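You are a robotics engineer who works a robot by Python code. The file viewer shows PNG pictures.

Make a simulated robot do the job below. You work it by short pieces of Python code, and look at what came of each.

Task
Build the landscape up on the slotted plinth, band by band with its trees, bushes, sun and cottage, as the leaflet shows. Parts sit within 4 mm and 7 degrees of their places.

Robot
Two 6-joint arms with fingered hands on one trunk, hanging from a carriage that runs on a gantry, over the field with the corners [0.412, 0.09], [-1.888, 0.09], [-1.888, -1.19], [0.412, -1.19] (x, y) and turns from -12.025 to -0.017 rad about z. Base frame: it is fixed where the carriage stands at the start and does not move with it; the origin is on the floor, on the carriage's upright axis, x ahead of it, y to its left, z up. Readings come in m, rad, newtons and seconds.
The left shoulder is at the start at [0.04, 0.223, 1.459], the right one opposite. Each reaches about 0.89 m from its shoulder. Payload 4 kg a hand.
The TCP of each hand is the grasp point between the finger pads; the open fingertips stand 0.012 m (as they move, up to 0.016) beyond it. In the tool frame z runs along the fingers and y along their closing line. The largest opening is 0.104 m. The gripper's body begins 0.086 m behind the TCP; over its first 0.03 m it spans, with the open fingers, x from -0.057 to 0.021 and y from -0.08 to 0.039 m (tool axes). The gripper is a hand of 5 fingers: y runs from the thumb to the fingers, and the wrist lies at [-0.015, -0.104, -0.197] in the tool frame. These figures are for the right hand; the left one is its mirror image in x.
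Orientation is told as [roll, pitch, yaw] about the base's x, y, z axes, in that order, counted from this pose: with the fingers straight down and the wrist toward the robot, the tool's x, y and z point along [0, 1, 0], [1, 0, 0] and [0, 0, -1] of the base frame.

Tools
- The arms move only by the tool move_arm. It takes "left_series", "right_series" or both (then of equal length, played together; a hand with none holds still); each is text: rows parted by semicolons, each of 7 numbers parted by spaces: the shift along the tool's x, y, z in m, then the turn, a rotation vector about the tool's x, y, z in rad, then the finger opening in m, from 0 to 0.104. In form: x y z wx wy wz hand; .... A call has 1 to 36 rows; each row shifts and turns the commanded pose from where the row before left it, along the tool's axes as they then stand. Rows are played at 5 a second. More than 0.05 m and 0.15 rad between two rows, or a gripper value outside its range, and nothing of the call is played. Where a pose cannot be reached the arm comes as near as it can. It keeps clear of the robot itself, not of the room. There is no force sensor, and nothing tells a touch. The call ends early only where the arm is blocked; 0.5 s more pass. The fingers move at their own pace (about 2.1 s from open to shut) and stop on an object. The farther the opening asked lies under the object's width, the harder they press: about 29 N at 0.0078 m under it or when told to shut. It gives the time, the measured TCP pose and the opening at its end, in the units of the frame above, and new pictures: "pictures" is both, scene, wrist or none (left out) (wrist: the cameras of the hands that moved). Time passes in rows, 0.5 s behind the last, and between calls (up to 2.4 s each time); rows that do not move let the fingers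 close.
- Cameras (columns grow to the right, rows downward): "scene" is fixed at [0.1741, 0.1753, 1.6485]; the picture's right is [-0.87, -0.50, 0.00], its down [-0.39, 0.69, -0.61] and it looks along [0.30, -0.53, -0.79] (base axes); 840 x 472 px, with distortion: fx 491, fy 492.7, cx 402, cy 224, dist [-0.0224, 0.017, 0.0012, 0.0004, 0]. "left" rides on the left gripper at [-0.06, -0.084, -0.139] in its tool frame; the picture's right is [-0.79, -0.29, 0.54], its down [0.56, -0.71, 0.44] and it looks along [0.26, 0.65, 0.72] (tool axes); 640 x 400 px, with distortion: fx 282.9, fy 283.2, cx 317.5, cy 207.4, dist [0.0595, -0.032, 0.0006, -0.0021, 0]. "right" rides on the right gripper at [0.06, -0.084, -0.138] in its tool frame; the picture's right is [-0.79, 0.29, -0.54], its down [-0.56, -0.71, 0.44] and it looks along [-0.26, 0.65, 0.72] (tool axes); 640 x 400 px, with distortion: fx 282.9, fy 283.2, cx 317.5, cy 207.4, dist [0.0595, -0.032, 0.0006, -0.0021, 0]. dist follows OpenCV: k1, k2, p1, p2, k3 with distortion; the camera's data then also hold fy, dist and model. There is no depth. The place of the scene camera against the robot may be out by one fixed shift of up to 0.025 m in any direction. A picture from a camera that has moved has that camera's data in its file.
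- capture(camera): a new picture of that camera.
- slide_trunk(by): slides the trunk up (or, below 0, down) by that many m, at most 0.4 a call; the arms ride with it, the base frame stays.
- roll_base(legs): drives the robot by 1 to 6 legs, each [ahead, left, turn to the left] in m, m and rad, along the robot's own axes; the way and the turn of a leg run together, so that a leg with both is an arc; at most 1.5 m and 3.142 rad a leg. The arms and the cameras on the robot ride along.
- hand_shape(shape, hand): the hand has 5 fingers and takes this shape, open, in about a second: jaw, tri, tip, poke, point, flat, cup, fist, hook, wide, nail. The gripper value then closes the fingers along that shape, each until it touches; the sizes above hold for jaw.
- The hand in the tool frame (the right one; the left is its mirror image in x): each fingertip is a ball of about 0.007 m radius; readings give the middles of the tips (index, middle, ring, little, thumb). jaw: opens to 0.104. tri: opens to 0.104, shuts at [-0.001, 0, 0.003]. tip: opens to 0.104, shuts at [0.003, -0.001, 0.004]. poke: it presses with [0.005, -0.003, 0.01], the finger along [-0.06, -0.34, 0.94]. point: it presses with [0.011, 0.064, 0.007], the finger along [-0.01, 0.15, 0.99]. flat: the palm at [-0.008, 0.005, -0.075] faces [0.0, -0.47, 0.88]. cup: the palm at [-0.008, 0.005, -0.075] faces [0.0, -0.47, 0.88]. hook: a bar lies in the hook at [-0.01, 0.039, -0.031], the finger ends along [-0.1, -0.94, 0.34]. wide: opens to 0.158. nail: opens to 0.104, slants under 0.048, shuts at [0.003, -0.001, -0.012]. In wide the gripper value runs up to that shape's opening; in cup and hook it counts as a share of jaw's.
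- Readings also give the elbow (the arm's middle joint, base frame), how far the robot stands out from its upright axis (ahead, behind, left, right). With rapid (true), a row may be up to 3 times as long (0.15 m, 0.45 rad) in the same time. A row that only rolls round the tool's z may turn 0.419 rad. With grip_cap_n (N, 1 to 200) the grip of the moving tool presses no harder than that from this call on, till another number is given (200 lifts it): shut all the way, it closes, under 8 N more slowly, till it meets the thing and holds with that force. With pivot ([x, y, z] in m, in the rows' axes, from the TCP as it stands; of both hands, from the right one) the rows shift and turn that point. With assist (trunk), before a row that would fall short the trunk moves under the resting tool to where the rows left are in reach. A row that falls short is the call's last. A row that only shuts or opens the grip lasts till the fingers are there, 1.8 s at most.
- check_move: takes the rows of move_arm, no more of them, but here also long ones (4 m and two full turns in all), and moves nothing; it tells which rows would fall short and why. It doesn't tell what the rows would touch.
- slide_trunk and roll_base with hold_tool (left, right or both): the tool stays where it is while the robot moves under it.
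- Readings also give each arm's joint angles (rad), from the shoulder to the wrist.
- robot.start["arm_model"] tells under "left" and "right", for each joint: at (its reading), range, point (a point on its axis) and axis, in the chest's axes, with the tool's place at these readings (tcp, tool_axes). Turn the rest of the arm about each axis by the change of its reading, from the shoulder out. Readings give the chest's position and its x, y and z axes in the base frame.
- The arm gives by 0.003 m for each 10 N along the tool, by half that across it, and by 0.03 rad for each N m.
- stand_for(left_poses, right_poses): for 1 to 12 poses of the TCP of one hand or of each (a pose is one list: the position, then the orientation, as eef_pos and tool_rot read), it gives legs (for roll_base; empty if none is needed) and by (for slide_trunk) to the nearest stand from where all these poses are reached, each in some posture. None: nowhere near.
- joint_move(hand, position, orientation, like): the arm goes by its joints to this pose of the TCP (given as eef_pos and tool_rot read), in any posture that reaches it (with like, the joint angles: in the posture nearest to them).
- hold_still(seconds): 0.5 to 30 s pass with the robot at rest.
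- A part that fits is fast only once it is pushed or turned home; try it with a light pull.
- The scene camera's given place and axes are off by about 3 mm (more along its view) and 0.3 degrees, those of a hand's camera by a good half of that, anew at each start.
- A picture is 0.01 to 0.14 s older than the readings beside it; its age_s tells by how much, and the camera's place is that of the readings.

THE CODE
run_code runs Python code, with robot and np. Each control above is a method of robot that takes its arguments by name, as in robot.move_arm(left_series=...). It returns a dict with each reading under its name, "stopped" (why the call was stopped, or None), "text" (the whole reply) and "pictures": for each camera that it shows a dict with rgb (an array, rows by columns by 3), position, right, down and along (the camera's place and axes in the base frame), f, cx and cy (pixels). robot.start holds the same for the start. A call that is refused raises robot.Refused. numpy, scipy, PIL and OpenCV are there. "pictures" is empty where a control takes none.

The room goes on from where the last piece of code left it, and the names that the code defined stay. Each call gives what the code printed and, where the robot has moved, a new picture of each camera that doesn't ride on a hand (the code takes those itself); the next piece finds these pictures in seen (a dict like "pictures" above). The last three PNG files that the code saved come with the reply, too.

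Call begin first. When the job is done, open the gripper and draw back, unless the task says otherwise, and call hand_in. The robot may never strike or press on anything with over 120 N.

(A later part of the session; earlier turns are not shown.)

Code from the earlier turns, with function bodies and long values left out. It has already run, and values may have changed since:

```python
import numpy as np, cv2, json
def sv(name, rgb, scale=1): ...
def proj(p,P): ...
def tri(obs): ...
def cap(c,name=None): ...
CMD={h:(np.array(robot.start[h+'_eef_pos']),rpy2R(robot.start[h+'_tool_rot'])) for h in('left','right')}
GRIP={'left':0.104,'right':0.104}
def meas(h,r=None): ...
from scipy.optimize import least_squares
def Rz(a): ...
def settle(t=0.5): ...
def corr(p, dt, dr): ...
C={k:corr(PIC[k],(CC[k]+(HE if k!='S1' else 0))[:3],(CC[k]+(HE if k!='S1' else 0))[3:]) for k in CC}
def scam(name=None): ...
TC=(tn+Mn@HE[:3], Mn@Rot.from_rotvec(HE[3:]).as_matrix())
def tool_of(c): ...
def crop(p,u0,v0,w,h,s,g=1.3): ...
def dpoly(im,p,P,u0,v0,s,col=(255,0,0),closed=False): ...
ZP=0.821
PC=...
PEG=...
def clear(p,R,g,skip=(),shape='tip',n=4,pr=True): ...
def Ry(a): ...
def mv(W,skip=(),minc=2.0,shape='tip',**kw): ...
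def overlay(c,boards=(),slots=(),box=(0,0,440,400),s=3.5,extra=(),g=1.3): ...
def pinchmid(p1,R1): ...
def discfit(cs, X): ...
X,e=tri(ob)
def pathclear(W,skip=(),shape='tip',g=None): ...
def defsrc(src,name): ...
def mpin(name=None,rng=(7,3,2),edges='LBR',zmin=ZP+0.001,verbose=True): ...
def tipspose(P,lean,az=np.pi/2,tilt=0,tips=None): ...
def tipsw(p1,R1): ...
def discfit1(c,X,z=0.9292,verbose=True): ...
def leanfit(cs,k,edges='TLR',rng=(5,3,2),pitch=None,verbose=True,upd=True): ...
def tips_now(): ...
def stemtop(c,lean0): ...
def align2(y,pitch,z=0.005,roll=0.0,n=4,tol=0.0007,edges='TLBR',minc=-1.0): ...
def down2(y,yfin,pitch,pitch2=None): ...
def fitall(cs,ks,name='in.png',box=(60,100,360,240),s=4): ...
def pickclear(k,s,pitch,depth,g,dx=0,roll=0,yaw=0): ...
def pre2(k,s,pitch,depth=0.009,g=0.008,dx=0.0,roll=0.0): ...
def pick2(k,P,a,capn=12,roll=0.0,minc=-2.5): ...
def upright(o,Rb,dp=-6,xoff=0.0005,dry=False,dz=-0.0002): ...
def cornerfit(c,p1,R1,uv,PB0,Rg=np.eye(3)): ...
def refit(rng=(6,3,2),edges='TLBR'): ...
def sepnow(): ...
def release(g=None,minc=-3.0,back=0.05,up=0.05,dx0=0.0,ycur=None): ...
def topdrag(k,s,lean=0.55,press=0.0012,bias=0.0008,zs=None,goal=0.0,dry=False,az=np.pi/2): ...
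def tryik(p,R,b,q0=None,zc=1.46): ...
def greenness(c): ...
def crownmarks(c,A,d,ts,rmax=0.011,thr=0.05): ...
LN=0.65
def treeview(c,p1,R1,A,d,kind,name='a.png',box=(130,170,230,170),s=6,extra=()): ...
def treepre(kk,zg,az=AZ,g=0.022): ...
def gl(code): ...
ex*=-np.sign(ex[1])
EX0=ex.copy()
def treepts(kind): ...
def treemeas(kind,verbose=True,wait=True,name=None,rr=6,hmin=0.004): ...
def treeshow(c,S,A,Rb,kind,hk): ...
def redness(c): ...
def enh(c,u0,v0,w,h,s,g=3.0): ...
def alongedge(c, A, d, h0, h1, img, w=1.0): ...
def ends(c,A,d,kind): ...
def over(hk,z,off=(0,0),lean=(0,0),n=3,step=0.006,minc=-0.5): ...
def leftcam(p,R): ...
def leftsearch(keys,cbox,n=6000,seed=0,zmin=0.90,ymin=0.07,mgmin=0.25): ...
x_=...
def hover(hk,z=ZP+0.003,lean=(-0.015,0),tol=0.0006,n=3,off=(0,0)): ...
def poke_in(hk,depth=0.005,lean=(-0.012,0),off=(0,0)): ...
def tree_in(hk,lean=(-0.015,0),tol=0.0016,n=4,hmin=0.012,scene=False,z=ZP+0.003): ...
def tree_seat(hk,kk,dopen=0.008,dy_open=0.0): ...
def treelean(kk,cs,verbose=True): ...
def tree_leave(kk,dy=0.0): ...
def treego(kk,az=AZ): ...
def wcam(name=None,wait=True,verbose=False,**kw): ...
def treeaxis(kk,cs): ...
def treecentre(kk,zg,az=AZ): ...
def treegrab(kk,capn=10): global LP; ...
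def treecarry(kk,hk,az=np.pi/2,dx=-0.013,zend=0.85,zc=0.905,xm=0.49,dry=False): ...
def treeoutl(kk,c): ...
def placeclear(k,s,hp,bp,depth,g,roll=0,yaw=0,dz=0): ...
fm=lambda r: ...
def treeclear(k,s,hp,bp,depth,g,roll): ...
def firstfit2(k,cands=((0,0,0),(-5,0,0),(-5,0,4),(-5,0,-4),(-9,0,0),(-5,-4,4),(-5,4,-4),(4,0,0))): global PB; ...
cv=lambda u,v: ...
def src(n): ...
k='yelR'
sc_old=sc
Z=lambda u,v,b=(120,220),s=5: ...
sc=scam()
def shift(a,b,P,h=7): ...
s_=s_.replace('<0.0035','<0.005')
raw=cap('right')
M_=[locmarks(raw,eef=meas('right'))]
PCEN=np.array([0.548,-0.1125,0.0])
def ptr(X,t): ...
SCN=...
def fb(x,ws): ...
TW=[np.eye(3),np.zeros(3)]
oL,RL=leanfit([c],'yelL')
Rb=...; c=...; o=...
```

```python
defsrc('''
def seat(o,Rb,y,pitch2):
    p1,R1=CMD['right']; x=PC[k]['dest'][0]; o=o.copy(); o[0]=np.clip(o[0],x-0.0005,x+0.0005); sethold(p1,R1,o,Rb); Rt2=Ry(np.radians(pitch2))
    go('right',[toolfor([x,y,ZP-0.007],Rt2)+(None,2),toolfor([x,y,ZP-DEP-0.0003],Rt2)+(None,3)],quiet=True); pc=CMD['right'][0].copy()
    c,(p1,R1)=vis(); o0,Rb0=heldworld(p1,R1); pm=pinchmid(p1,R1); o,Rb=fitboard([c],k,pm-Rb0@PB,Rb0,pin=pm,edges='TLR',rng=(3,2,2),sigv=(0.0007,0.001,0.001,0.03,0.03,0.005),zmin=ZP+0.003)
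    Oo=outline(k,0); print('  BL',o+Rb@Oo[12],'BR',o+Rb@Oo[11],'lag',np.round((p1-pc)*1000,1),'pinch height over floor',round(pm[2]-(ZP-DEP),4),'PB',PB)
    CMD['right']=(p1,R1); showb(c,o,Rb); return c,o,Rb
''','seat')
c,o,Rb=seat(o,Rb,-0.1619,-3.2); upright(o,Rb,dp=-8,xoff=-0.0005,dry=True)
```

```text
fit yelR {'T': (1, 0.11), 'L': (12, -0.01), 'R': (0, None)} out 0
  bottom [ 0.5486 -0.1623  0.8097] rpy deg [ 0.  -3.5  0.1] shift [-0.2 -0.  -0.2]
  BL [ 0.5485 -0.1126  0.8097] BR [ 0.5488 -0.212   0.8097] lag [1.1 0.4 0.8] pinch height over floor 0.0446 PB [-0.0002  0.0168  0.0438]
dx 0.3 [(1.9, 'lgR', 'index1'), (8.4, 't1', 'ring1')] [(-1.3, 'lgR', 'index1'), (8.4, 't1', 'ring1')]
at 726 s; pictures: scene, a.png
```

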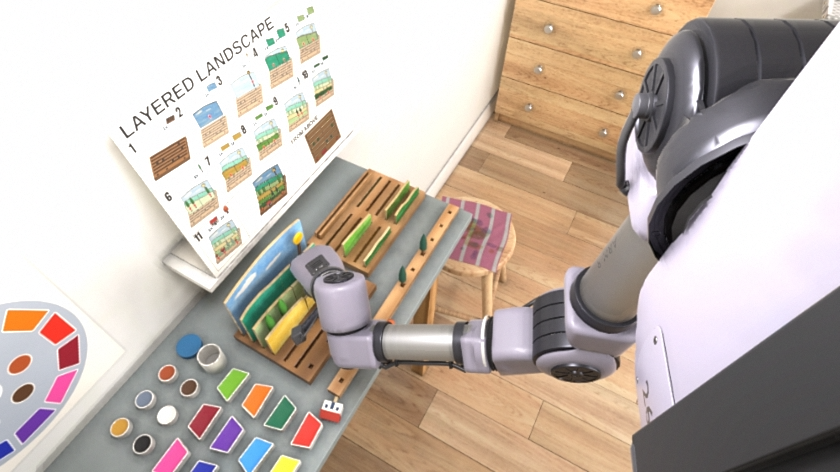

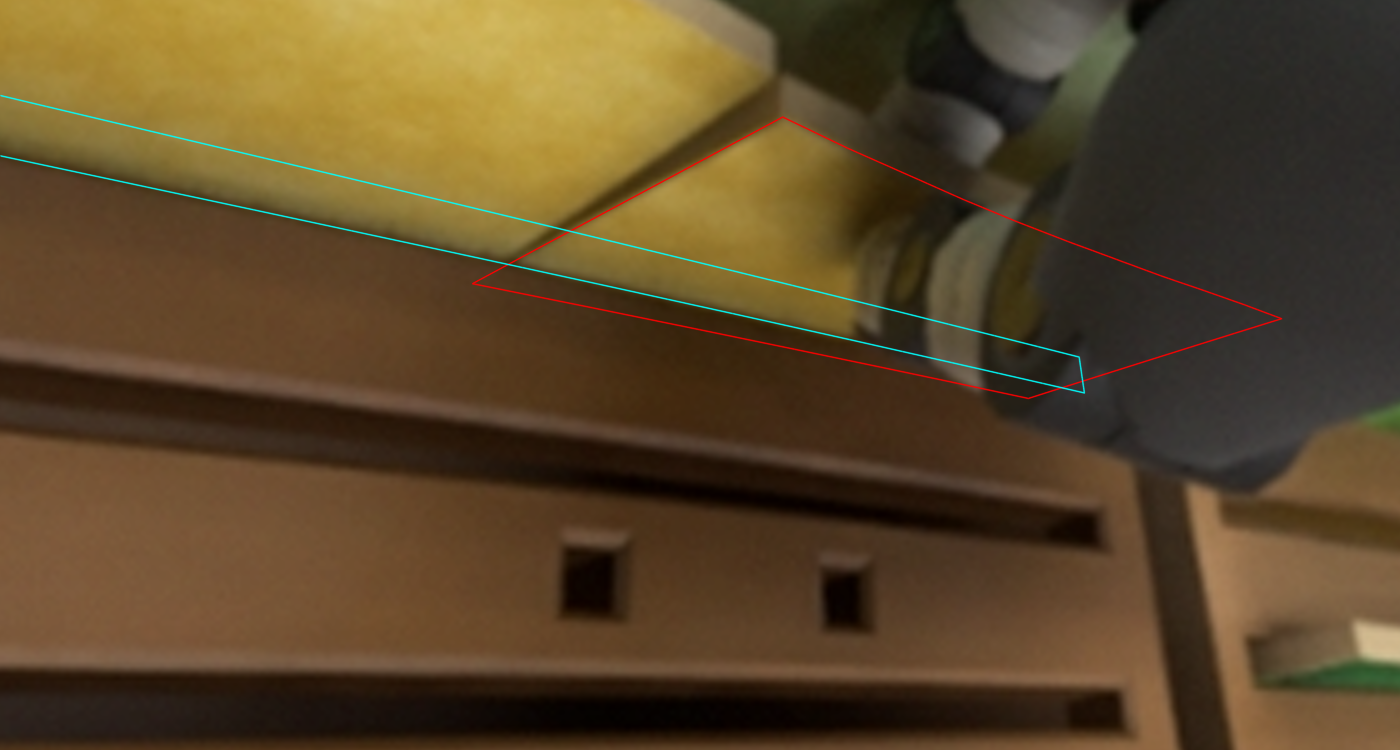

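```python
c=wcam(verbose=True); p1,R1=tool_of(c); print(p1-meas('right')[0],pinchmid(p1,R1),tipsw(p1,R1))
sc2=scam()
for n_,P_ in dict(b1=[0.4769,-0.0265,ZP],cornerFL=[0.4635,-0.0025,ZP],cornerBL=[0.632,-0.0025,ZP],dgend=[0.499,-0.0125,ZP]).items(): print(n_,shift(sc,sc2,np.array(P_)))
oL,RL=leanfit([c],'yelL'); PC[k]['pos']=np.array([0.5467,-0.1619]); o2,R2=leanfit([c],k,pitch=-0.06,rng=(3,2,2))
sv('a.png',overlay(c,[('yelL',oL,RL),(k,o2,R2)],[0.5467,0.5229,0.499],box=(100,200,300,180),s=4.5))
```

```text
loc: leaf 15 holes ['d1', 'd2'] slots 26 corr [ 0.9 -0.2 -0.2  0.4  0.6  1. ] rms 0.11 0.11
[-0.0012 -0.0002  0.0005] [ 0.5449 -0.145   0.8535] [[ 0.5515 -0.1443  0.8539]
 [ 0.5384 -0.1457  0.8532]]
b1 (array([0., 0., 0.]), 0.979)
cornerFL (array([0., 0., 0.]), 0.996)
cornerBL (array([0., 0., 0.]), 0.998)
dgend (array([-0.1,  0.2,  0. ]), 0.994)
  fit yelL {'T': (27, -0.06), 'L': (0, None), 'R': (13, -0.01)} out 0
  bottom [ 0.5466 -0.0611  0.8093] rpy deg [ 0.   1.9 -0. ] shift [0.1 0.6 0.3]
  fit yelR {'T': (0, None), 'L': (12, -0.11), 'R': (0, None)} out 0
  bottom [ 0.547 -0.161  0.809] rpy deg [ 0.  -2.8 -0. ] shift [ 0.   0.9 -0. ]
at 727 s; pictures: scene, a.png
```

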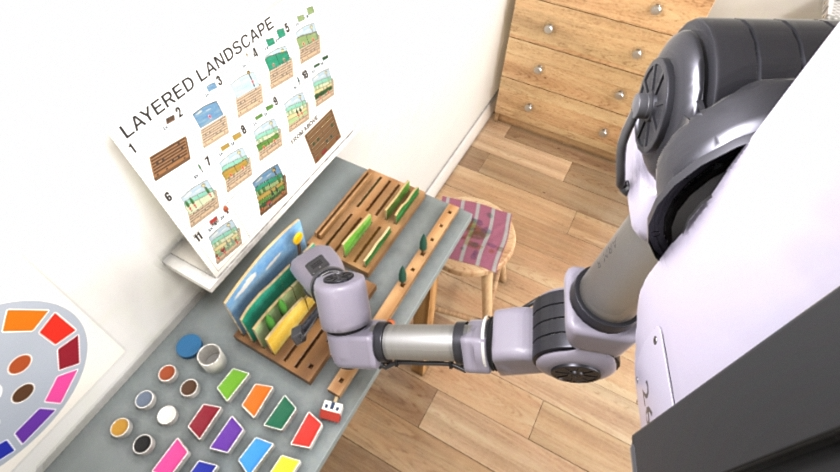

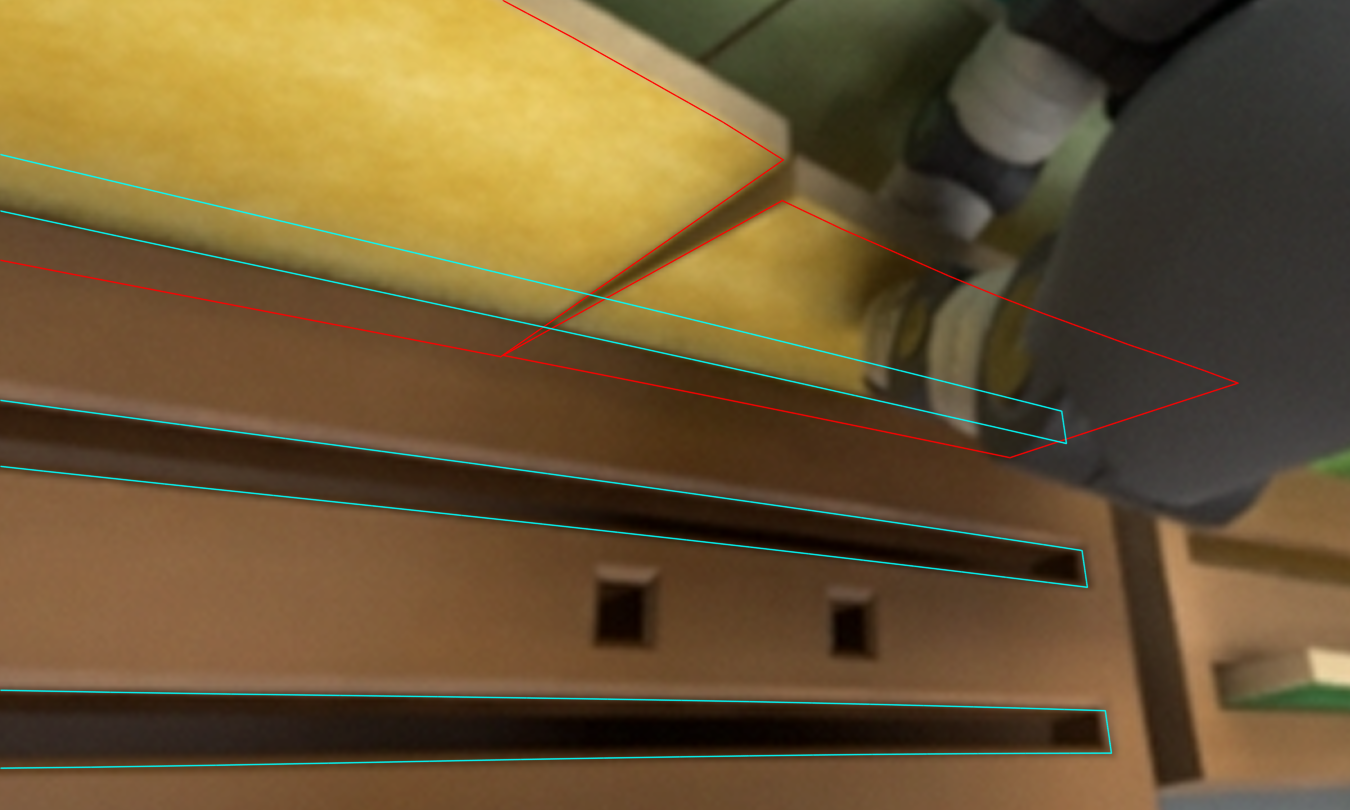

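```python
CMD['right']=(p1,R1); o2[1]=-0.1617
c,o,Rb=upright(o2,R2,dp=-9,xoff=0.0,dz=0.0)
c=release()
```

```text
dx 1.9 [(0.9, 'lgR', 'index1'), (8.1, 't1', 'ring1')] [(-2.5, 'lgR', 'index1'), (8.1, 't1', 'ring1')]
lag [-1.6  0.1 -0.7]
  fit yelR {'T': (0, -1.8), 'L': (11, -0.02), 'R': (0, None)} out 1
  bottom [ 0.547  -0.1617  0.8091] rpy deg [ 0.  -2.2 -0. ] shift [0.  0.  0.1]
reading 0.0003 sep 0.0118 open to 0.009
sep 0.0238 tips [[ 0.5558 -0.1459  0.8552]
 [ 0.5332 -0.1424  0.8488]] 0.0107
  fit yelR {'T': (1, -0.1), 'L': (11, 0.0), 'R': (0, None)} out 0
  bottom [ 0.5469 -0.1616  0.809 ] rpy deg [ 0.  -1.8 -0. ] shift [0.  0.1 0. ]
path clearance (-2.8, 'lgR', 'index1')
  fit yelR {'T': (3, 0.17), 'L': (10, -0.02), 'R': (0, None)} out 0
  bottom [ 0.5469 -0.1616  0.8089] rpy deg [ 0.  -1.8 -0. ] shift [-0.  -0.  -0.1]
path clearance (-1.1, 'lgR', 'index0')
path clearance (7.4, 'lgR', 'index0')
  fit lgL {'T': (16, 0.04), 'L': (8, 0.02), 'R': (3, -0.58)} out 5
  bottom [ 0.5707 -0.0621  0.8093] rpy deg [ 0. -1. -0.] shift [-0.  -0.1  0.3]
  fit lgR {'T': (18, 0.04), 'L': (0, None), 'R': (0, None)} out 3
  bottom [ 0.5706 -0.1623  0.809 ] rpy deg [-0.   0.3  0. ] shift [ 0.   0.2 -0. ]
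  fit yelL {'T': (27, 0.13), 'L': (8, 0.13), 'R': (10, 0.59)} out 1
  bottom [ 0.5467 -0.0616  0.8086] rpy deg [0. 1. 0.] shift [ 0.1  0.1 -0.4]
  fit yelR {'T': (17, -0.04), 'L': (7, -0.04), 'R': (0, None)} out 1
  bottom [ 0.5469 -0.1619  0.809 ] rpy deg [-0.  -1.8  0. ] shift [-0.  -0.2 -0. ]
at 736 s; pictures: scene, a.png, in.png
```

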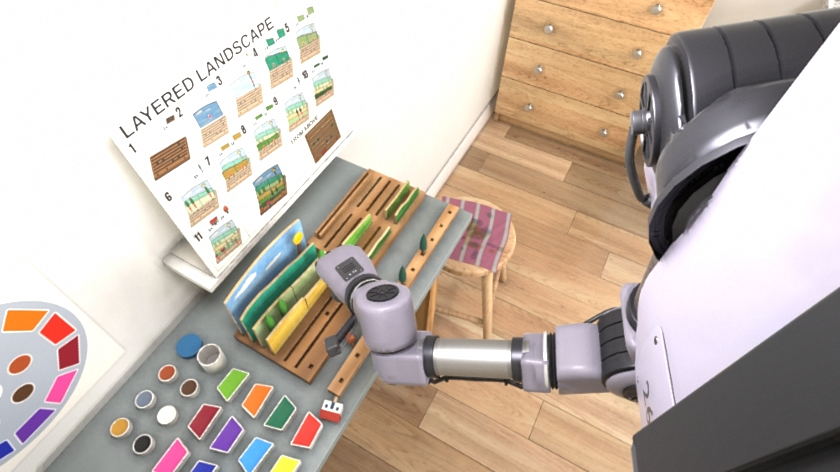

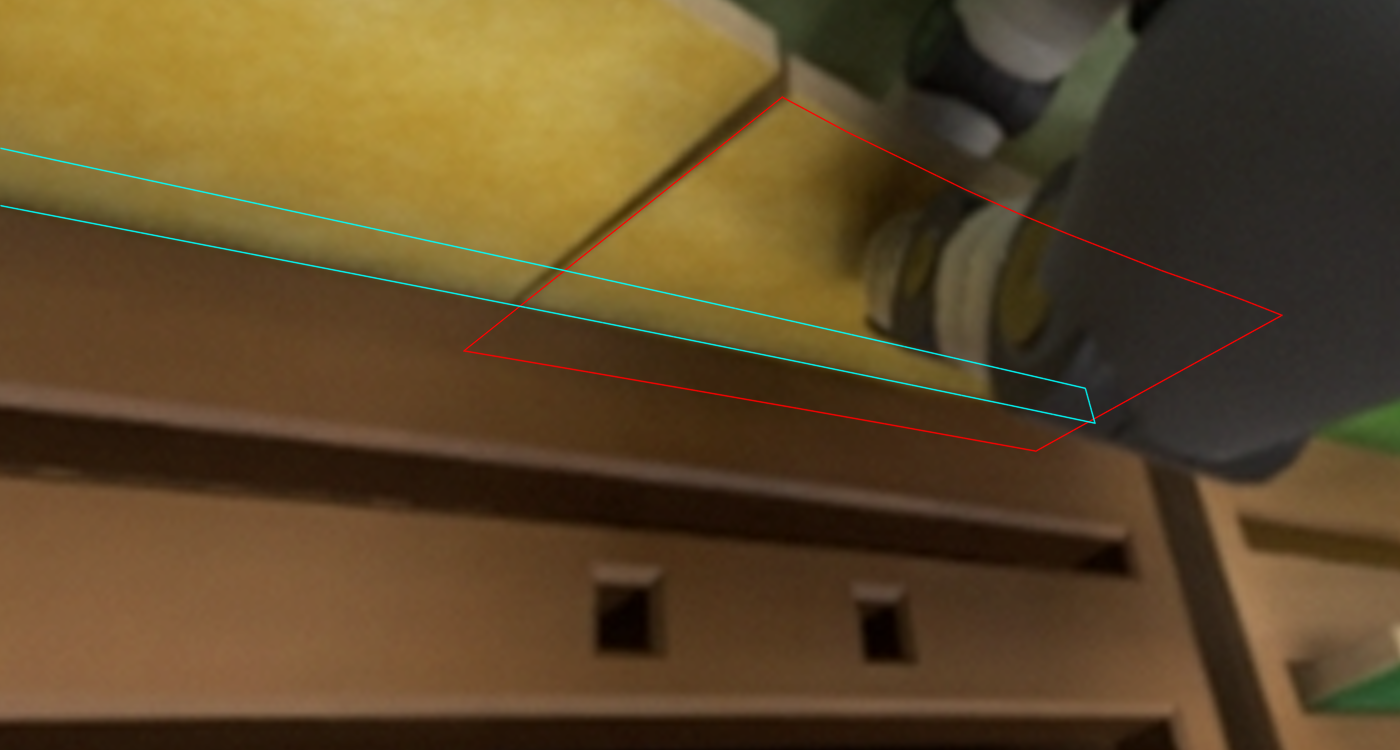

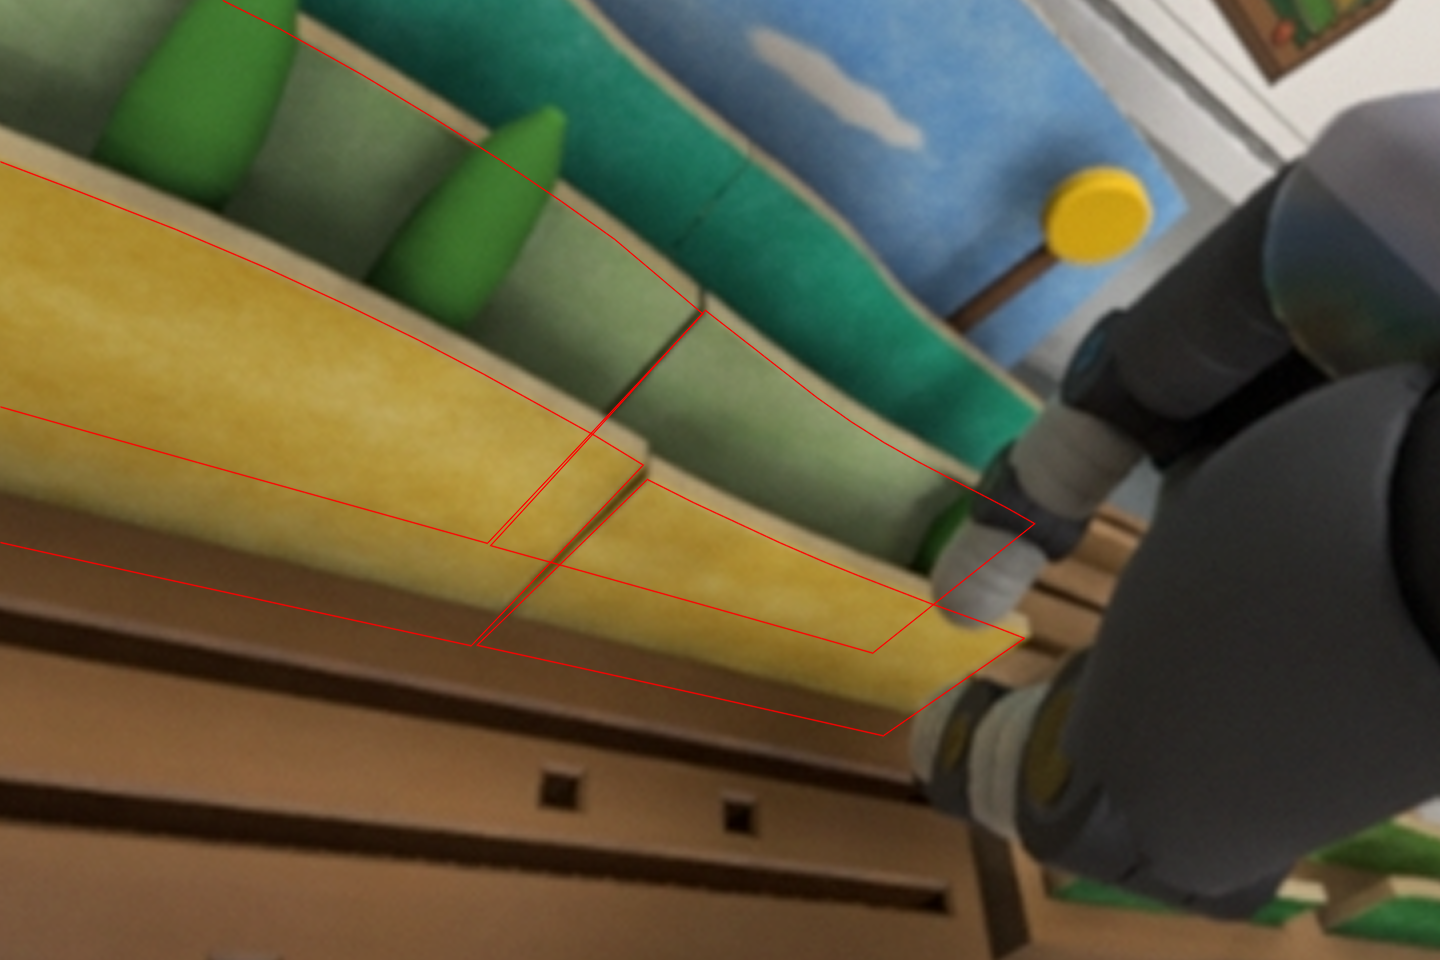

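```python
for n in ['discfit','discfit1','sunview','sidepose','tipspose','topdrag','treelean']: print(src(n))
sc=scam(); sv('b.png',np.hstack([crop(sc_old,255,205,90,90,8,1.0),crop(sc,255,205,90,90,8,1.0)]))
```

```text
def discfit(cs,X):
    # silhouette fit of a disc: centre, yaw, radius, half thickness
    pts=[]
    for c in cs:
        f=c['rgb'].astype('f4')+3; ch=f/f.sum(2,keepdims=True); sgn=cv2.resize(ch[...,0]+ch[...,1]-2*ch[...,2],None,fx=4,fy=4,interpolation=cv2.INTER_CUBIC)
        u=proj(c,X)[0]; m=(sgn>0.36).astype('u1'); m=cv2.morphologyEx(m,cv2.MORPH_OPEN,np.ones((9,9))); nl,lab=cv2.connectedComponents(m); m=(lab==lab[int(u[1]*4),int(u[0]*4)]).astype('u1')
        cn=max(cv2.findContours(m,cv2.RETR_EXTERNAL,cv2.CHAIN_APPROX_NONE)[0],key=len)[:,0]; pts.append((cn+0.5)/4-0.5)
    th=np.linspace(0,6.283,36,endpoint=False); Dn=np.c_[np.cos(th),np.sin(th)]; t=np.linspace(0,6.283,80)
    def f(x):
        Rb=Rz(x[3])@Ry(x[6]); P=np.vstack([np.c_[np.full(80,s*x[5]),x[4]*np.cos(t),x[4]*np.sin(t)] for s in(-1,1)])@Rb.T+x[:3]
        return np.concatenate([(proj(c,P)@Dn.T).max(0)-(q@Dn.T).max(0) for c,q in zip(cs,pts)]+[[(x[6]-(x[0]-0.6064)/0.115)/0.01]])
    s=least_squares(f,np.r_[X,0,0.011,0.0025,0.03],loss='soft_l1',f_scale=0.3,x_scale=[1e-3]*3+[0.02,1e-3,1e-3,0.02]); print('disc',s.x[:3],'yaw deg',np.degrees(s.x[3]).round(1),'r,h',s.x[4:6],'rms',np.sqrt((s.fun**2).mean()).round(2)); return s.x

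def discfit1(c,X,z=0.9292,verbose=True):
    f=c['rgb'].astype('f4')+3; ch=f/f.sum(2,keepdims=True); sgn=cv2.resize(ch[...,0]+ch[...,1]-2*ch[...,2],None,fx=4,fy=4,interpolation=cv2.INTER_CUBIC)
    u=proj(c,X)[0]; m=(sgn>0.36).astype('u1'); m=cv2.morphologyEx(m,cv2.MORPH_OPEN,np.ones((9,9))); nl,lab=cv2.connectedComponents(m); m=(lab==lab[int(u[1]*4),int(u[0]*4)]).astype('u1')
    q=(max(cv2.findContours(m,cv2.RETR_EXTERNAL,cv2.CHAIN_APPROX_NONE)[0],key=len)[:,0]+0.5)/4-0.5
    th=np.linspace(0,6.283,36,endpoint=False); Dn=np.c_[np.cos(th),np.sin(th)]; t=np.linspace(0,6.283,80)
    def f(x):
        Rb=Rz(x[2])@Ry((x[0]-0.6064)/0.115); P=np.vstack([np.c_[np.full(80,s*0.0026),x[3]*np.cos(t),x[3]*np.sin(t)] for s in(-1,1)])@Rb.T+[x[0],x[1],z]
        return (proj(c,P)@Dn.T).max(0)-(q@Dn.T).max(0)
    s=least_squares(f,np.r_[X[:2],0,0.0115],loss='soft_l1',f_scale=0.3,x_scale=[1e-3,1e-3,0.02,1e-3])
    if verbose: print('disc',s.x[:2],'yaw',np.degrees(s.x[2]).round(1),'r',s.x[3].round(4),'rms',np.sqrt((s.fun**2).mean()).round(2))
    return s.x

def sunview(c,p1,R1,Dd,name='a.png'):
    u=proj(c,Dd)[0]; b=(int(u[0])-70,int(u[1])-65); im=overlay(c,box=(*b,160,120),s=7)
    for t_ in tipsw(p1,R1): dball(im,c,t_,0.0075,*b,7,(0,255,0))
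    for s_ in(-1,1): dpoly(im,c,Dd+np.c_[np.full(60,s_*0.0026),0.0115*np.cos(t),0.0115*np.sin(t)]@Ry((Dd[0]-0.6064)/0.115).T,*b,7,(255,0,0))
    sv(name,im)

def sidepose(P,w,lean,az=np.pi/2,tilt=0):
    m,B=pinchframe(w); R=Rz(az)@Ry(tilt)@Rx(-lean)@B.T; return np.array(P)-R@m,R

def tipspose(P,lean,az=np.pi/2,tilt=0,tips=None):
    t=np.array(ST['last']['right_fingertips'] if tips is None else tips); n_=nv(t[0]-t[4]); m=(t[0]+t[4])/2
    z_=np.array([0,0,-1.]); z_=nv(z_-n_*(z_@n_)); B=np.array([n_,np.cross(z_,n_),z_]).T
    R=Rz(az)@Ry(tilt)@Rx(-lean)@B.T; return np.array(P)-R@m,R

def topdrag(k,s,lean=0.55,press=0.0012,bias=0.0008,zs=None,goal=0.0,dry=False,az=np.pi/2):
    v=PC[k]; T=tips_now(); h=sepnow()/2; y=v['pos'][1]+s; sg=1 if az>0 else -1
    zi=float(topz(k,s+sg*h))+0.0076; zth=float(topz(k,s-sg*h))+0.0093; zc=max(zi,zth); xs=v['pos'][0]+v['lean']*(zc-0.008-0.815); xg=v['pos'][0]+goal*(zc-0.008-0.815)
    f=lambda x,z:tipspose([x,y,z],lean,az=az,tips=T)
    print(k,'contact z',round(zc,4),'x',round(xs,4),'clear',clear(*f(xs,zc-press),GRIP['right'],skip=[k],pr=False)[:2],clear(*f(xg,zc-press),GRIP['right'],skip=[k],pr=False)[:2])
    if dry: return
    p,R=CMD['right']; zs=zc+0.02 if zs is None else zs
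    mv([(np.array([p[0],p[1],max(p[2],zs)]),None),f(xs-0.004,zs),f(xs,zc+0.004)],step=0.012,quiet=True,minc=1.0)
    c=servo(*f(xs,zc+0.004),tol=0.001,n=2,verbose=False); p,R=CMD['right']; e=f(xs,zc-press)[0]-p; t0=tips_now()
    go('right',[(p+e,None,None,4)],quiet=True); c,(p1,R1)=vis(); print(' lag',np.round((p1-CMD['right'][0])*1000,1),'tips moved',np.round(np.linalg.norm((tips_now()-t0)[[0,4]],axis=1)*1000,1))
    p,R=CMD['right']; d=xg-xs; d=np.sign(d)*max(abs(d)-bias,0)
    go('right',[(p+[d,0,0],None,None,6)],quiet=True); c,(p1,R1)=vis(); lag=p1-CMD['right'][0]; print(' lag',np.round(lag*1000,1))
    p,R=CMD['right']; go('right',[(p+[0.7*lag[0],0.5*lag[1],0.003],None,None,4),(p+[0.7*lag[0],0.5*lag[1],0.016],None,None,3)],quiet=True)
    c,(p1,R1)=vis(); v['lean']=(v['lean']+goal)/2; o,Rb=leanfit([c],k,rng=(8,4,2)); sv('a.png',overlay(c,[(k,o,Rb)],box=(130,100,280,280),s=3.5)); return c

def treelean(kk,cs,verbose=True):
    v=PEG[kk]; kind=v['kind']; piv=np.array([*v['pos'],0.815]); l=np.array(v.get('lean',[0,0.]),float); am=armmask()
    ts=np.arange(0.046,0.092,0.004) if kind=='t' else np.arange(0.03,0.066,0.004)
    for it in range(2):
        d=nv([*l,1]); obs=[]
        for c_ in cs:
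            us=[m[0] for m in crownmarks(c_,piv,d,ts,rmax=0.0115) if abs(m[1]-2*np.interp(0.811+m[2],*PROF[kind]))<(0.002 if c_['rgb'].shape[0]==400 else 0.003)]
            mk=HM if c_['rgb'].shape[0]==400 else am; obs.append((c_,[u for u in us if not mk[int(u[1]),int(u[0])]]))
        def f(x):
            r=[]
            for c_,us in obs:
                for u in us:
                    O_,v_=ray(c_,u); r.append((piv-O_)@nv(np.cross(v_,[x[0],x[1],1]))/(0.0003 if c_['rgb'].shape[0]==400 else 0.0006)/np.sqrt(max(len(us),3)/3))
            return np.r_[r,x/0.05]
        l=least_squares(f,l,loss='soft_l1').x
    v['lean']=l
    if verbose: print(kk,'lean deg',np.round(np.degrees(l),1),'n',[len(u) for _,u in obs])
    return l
at 736 s; pictures: b.png
```

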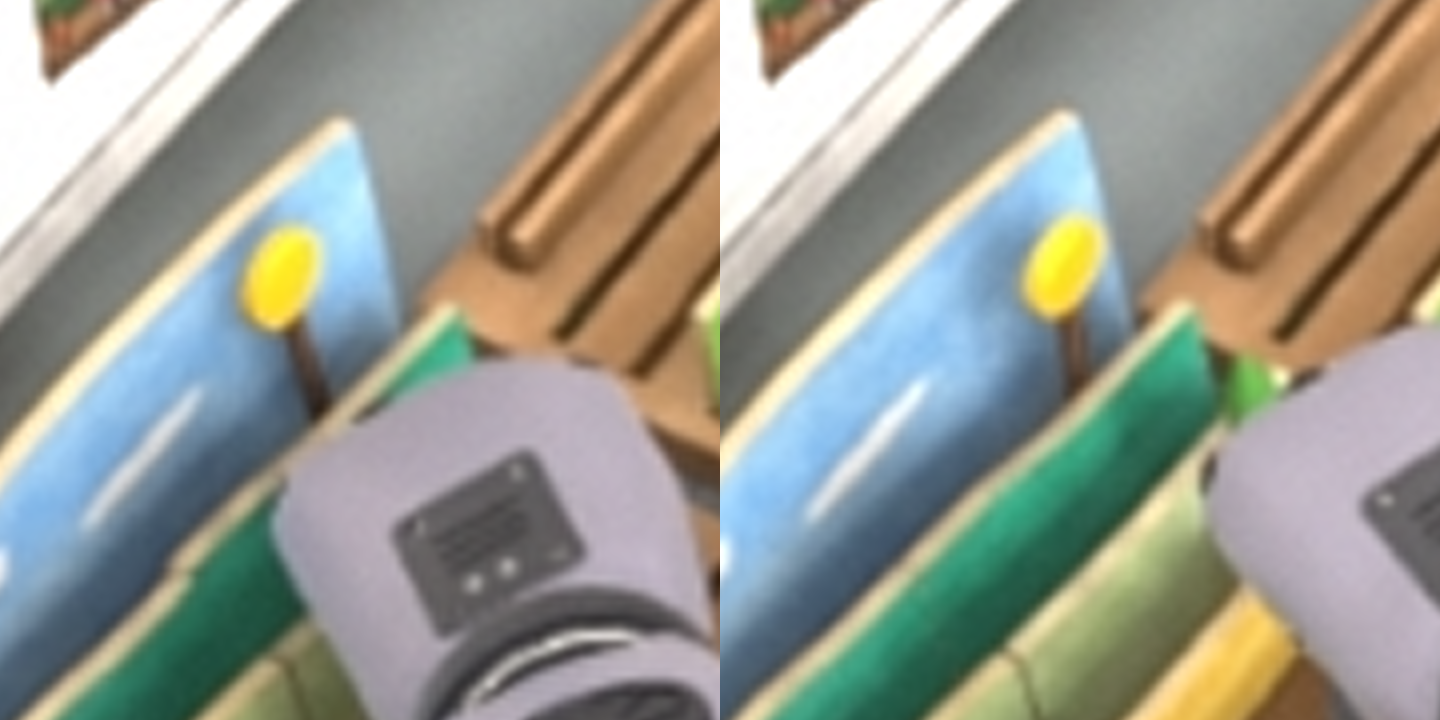

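```python
c=wcam('sun1'); 
uw=np.array([60+1098/4,100+215/4]); us=np.array([255+(1063-720)/8,205+268/8])-0.5
X=tri([c,sc],[uw,us]); print(X)
X=X[0] if isinstance(X,tuple) else X
x_=discfit([c,sc],np.array(X)); print('lean deg',np.degrees((x_[:2]-PEG['sun']['pos'])/0.115))
for n in ('sky','tealL','tealR'): leanfit([c,sc],n,rng=(5,3,2))
for n in ('t1','t2','t3'): treelean(n,[c,sc])
```

```text
Traceback (most recent call last):
  File "code222", line 3, in <module>
    X=tri([c,sc],[uw,us]); print(X)
TypeError: tri() takes 1 positional argument but 2 were given
at 737 s; pictures: scene
```

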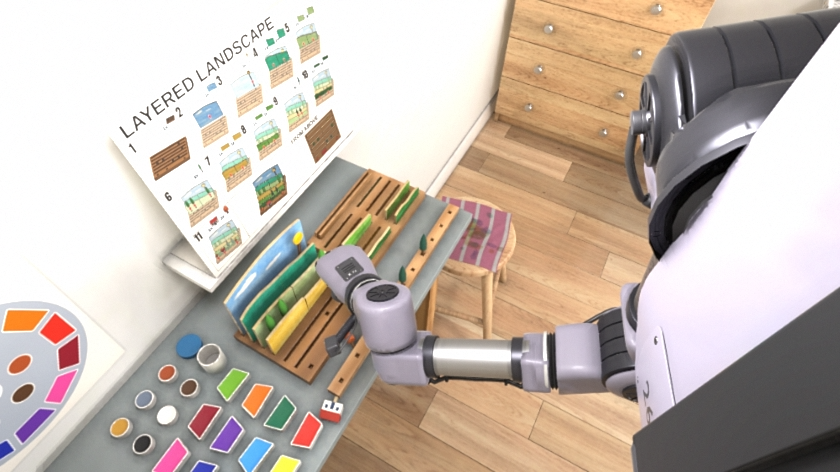

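```python
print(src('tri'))
X=tri([(c,uw),(sc,us)]); print(X)
X=X[0] if isinstance(X,tuple) else X
x_=discfit([c,sc],np.array(X)); print('lean deg',np.degrees((x_[:2]-PEG['sun']['pos'])/0.115))
for n in ('sky','tealL','tealR'): leanfit([c,sc],n,rng=(5,3,2))
for n in ('t1','t2','t3'): treelean(n,[c,sc])
```

```text
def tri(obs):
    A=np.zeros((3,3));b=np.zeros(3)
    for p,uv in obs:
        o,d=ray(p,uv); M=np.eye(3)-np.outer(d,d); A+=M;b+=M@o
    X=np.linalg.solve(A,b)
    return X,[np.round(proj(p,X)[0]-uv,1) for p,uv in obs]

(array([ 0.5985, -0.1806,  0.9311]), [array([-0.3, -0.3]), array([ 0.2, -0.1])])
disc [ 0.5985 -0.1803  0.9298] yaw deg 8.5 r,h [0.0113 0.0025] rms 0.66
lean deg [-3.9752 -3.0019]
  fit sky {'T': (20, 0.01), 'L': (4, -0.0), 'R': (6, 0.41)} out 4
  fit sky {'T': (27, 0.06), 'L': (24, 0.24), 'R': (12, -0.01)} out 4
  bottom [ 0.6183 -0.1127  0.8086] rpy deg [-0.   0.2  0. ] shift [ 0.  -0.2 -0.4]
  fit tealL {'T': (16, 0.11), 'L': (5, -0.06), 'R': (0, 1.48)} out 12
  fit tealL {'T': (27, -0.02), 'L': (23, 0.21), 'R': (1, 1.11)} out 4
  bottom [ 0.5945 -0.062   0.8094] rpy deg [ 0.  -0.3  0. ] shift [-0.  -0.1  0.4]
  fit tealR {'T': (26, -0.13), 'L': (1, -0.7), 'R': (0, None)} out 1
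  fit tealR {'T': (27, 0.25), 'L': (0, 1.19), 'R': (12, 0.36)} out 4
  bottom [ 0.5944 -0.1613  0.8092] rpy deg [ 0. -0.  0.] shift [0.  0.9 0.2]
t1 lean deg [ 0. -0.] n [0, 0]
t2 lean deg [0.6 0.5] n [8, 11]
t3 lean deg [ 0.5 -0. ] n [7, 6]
at 737 s; pictures: none, as the robot has not moved
```

```python
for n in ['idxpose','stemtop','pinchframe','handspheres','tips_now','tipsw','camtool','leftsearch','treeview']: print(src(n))
print(GRIP,sepnow(),LN)
T=tips_now(); Dd=x_[:3]
for ln in (0.2,0.35,0.5,0.65):
  for az in (np.pi/2,1.2):
    p,R=tipspose(Dd+[0,0,0.03],ln,az=az); cpos=p+R@TC[0]
    print(ln,round(az,2),'cam',cpos,clear(p,R,0.009,pr=False)[:3],tryik(p,R) if 1 else '')
```

```text
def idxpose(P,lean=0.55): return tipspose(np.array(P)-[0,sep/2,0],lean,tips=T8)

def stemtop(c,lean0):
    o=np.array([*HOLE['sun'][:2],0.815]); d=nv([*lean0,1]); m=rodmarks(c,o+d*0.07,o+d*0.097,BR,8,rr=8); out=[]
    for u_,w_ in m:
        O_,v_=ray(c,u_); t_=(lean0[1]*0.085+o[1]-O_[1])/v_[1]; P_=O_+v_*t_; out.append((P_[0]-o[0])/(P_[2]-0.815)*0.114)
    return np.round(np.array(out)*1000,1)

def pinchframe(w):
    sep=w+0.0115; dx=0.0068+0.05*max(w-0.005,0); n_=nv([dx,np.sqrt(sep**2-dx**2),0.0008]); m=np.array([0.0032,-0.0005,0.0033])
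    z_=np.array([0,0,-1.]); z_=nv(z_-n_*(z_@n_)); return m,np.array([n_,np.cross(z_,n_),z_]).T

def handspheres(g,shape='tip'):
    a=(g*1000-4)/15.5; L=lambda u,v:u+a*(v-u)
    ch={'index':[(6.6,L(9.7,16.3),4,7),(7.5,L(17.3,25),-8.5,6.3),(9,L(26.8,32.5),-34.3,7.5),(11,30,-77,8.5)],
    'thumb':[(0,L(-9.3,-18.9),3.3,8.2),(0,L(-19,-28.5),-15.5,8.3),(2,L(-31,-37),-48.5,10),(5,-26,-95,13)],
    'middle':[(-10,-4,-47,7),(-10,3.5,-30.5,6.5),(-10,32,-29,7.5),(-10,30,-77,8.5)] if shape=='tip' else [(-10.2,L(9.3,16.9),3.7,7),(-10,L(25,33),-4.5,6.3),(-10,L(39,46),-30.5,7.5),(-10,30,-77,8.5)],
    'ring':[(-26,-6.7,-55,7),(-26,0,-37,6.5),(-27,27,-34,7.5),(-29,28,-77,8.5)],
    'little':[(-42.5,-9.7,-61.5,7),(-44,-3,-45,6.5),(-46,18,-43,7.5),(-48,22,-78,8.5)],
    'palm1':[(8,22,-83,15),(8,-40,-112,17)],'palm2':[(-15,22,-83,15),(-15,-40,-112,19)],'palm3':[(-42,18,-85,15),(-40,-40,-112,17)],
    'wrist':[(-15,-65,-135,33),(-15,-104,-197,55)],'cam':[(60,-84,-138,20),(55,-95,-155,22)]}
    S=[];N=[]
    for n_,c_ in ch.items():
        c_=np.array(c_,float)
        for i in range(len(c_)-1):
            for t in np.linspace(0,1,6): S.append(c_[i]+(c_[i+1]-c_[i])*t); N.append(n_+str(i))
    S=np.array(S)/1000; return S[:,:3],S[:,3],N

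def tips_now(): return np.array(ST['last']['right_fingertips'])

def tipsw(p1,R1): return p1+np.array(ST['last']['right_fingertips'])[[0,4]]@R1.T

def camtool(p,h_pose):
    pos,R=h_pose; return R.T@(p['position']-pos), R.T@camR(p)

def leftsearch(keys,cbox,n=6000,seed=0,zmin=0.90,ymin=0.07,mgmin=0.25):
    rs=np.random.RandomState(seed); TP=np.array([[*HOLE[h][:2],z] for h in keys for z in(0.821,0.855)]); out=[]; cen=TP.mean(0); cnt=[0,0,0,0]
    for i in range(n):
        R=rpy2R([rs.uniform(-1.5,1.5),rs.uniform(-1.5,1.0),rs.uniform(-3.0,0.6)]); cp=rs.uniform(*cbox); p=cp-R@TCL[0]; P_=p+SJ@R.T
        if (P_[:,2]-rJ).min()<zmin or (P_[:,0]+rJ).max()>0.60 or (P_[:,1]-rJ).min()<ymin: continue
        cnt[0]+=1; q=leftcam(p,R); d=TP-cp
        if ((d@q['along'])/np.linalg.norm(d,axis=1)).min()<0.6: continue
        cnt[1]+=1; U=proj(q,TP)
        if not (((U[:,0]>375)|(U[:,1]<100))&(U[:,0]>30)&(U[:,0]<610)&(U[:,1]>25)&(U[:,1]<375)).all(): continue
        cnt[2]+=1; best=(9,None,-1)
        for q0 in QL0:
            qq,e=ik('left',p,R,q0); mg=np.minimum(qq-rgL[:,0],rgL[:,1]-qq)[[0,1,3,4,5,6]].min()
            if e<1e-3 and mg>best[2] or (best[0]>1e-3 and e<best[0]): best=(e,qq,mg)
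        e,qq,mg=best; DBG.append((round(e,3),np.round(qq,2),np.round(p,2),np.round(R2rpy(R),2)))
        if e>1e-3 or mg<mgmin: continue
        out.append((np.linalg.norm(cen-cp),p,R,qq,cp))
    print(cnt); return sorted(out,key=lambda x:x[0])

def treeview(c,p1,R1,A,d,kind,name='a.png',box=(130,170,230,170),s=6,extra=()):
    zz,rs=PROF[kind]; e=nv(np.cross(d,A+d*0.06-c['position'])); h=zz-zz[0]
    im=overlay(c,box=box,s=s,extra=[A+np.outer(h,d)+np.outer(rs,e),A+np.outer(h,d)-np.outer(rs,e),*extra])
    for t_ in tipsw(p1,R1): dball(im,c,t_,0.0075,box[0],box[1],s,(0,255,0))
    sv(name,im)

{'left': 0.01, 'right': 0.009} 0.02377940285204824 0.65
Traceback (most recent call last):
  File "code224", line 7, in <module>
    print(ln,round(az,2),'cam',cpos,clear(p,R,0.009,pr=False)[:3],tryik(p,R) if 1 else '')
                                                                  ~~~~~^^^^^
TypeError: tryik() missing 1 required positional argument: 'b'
at 737 s; pictures: none, as the robot has not moved
```

```python
PEG['sun']['lean']=(x_[:2]-PEG['sun']['pos'])/0.115
for ln in (0.35,0.5,0.65):
    out=[]
    for D_ in (Dd+[0,0,0.035],Dd+[0,0,0.0148],np.array([0.6064,-0.1743,0.9298+0.0148])):
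        p,R=tipspose(D_,ln); out.append(clear(p,R,0.009,pr=False,skip=['sun'])[:2])
    print(ln,out,p+R@TC[0])
p,R=CMD['right']; print(p)
W=[(np.array([p[0],p[1],0.96]),None),tipspose([0.55,-0.15,0.975],0.55,az=0.8),tipspose([0.56,-0.16,0.975],0.55),tipspose(Dd+[-0.012,0,0.035],0.55)]
print(pathclear(W)); mv(W,quiet=True); c2=wcam('sun2',verbose=True); sv('a.png',crop(c2,0,0,640,400,2,1.3))
```

```text
0.35 [[(16.9, 'sky', 'index0'), (28.4, 'leaflet', 'little1')], [(9.0, 'sky', 'thumb0'), (24.2, 'leaflet', 'little1')], [(1.1, 'sky', 'thumb0'), (16.4, 'leaflet', 'little1')]] [ 0.4905 -0.2456  1.0496]
0.5 [[(16.8, 'sky', 'index0'), (38.7, 'leaflet', 'little1')], [(9.0, 'sky', 'thumb0'), (34.5, 'leaflet', 'little1')], [(1.1, 'sky', 'thumb0'), (26.7, 'leaflet', 'little1')]] [ 0.4761 -0.2456  1.0311]
0.65 [[(16.8, 'sky', 'index0'), (43.6, 'ledge', 'thumb0')], [(9.0, 'sky', 'thumb0'), (42.3, 'ledge', 'thumb0')], [(1.0, 'sky', 'thumb0'), (34.3, 'ledge', 'thumb0')]] [ 0.4646 -0.2456  1.0106]
[ 0.4931 -0.1466  0.9056]
(18.5, 'sun', 'thumb0')
path clearance (18.5, 'sun', 'thumb0')
loc: leaf 0 holes ['d1', 'd2', 'b1', 'cot'] slots 29 corr [ 1.2 -0.8 -0.   0.4  1.   0.7] rms 0.19 0.17
at 742 s; pictures: scene, a.png
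```

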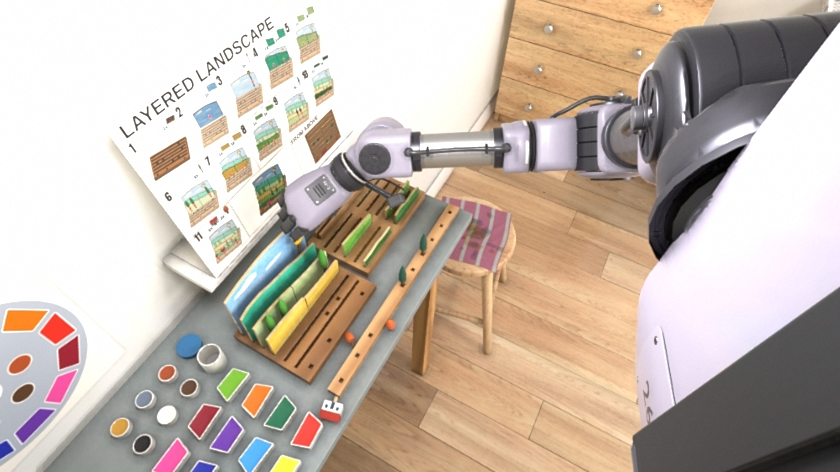

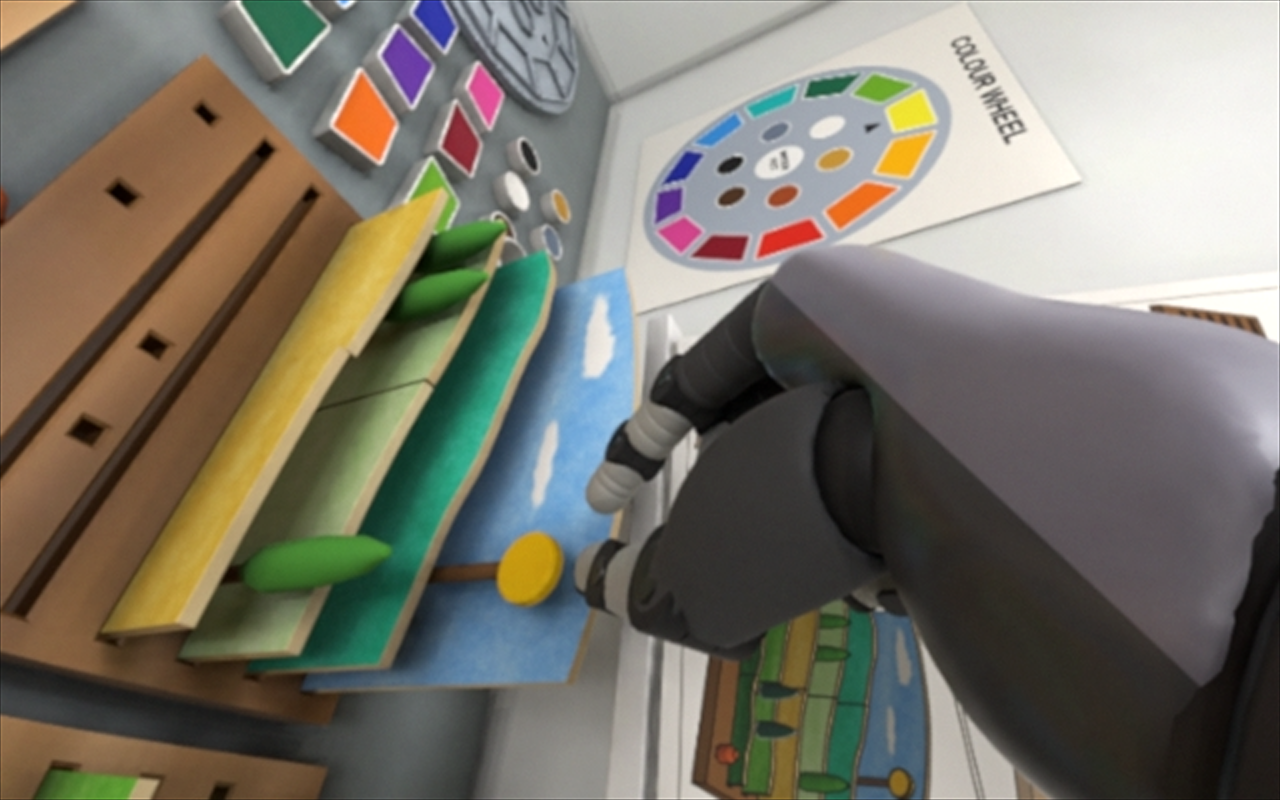

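```python
x_=discfit([C['sun1'],c2],Dd); x2=discfit([C['sun1'],c2,sc],Dd); discfit1(c2,x_[:3],z=x_[2]); discfit1(C['sun1'],x_[:3],z=x_[2])
for n in ('t1','t2','t3'): treelean(n,[c2,scam()])
def discshow(cs,x):
    ims=[]
    for c_ in cs:
        u=proj(c_,x[:3])[0]; b=(int(u[0])-35,int(u[1])-35); im=crop(c_,*b,70,70,10,1.2); t=np.linspace(0,6.283,80); Rb=Rz(x[3])@Ry(x[6])
        for s_ in(-1,1): dpoly(im,c_,np.c_[np.full(80,s_*x[5]),x[4]*np.cos(t),x[4]*np.sin(t)]@Rb.T+x[:3],*b,10,(255,0,0))
        ims.append(im)
    sv('a.png',np.hstack(ims))
discshow([C['sun1'],c2],x_)
```

```text
disc [ 0.5998 -0.1816  0.9286] yaw deg 16.0 r,h [0.0113 0.0038] rms 2.62
disc [ 0.5999 -0.1816  0.9287] yaw deg 13.8 r,h [0.0114 0.0033] rms 2.32
disc [ 0.5979 -0.183 ] yaw -18.8 r 0.0131 rms 2.91
disc [ 0.6009 -0.1823] yaw 10.9 r 0.0118 rms 0.66
t1 lean deg [ 0. -0.] n [6, 7]
t2 lean deg [0.6 0.4] n [3, 11]
t3 lean deg [ 0.7 -0.1] n [5, 7]
at 742 s; pictures: a.png
```

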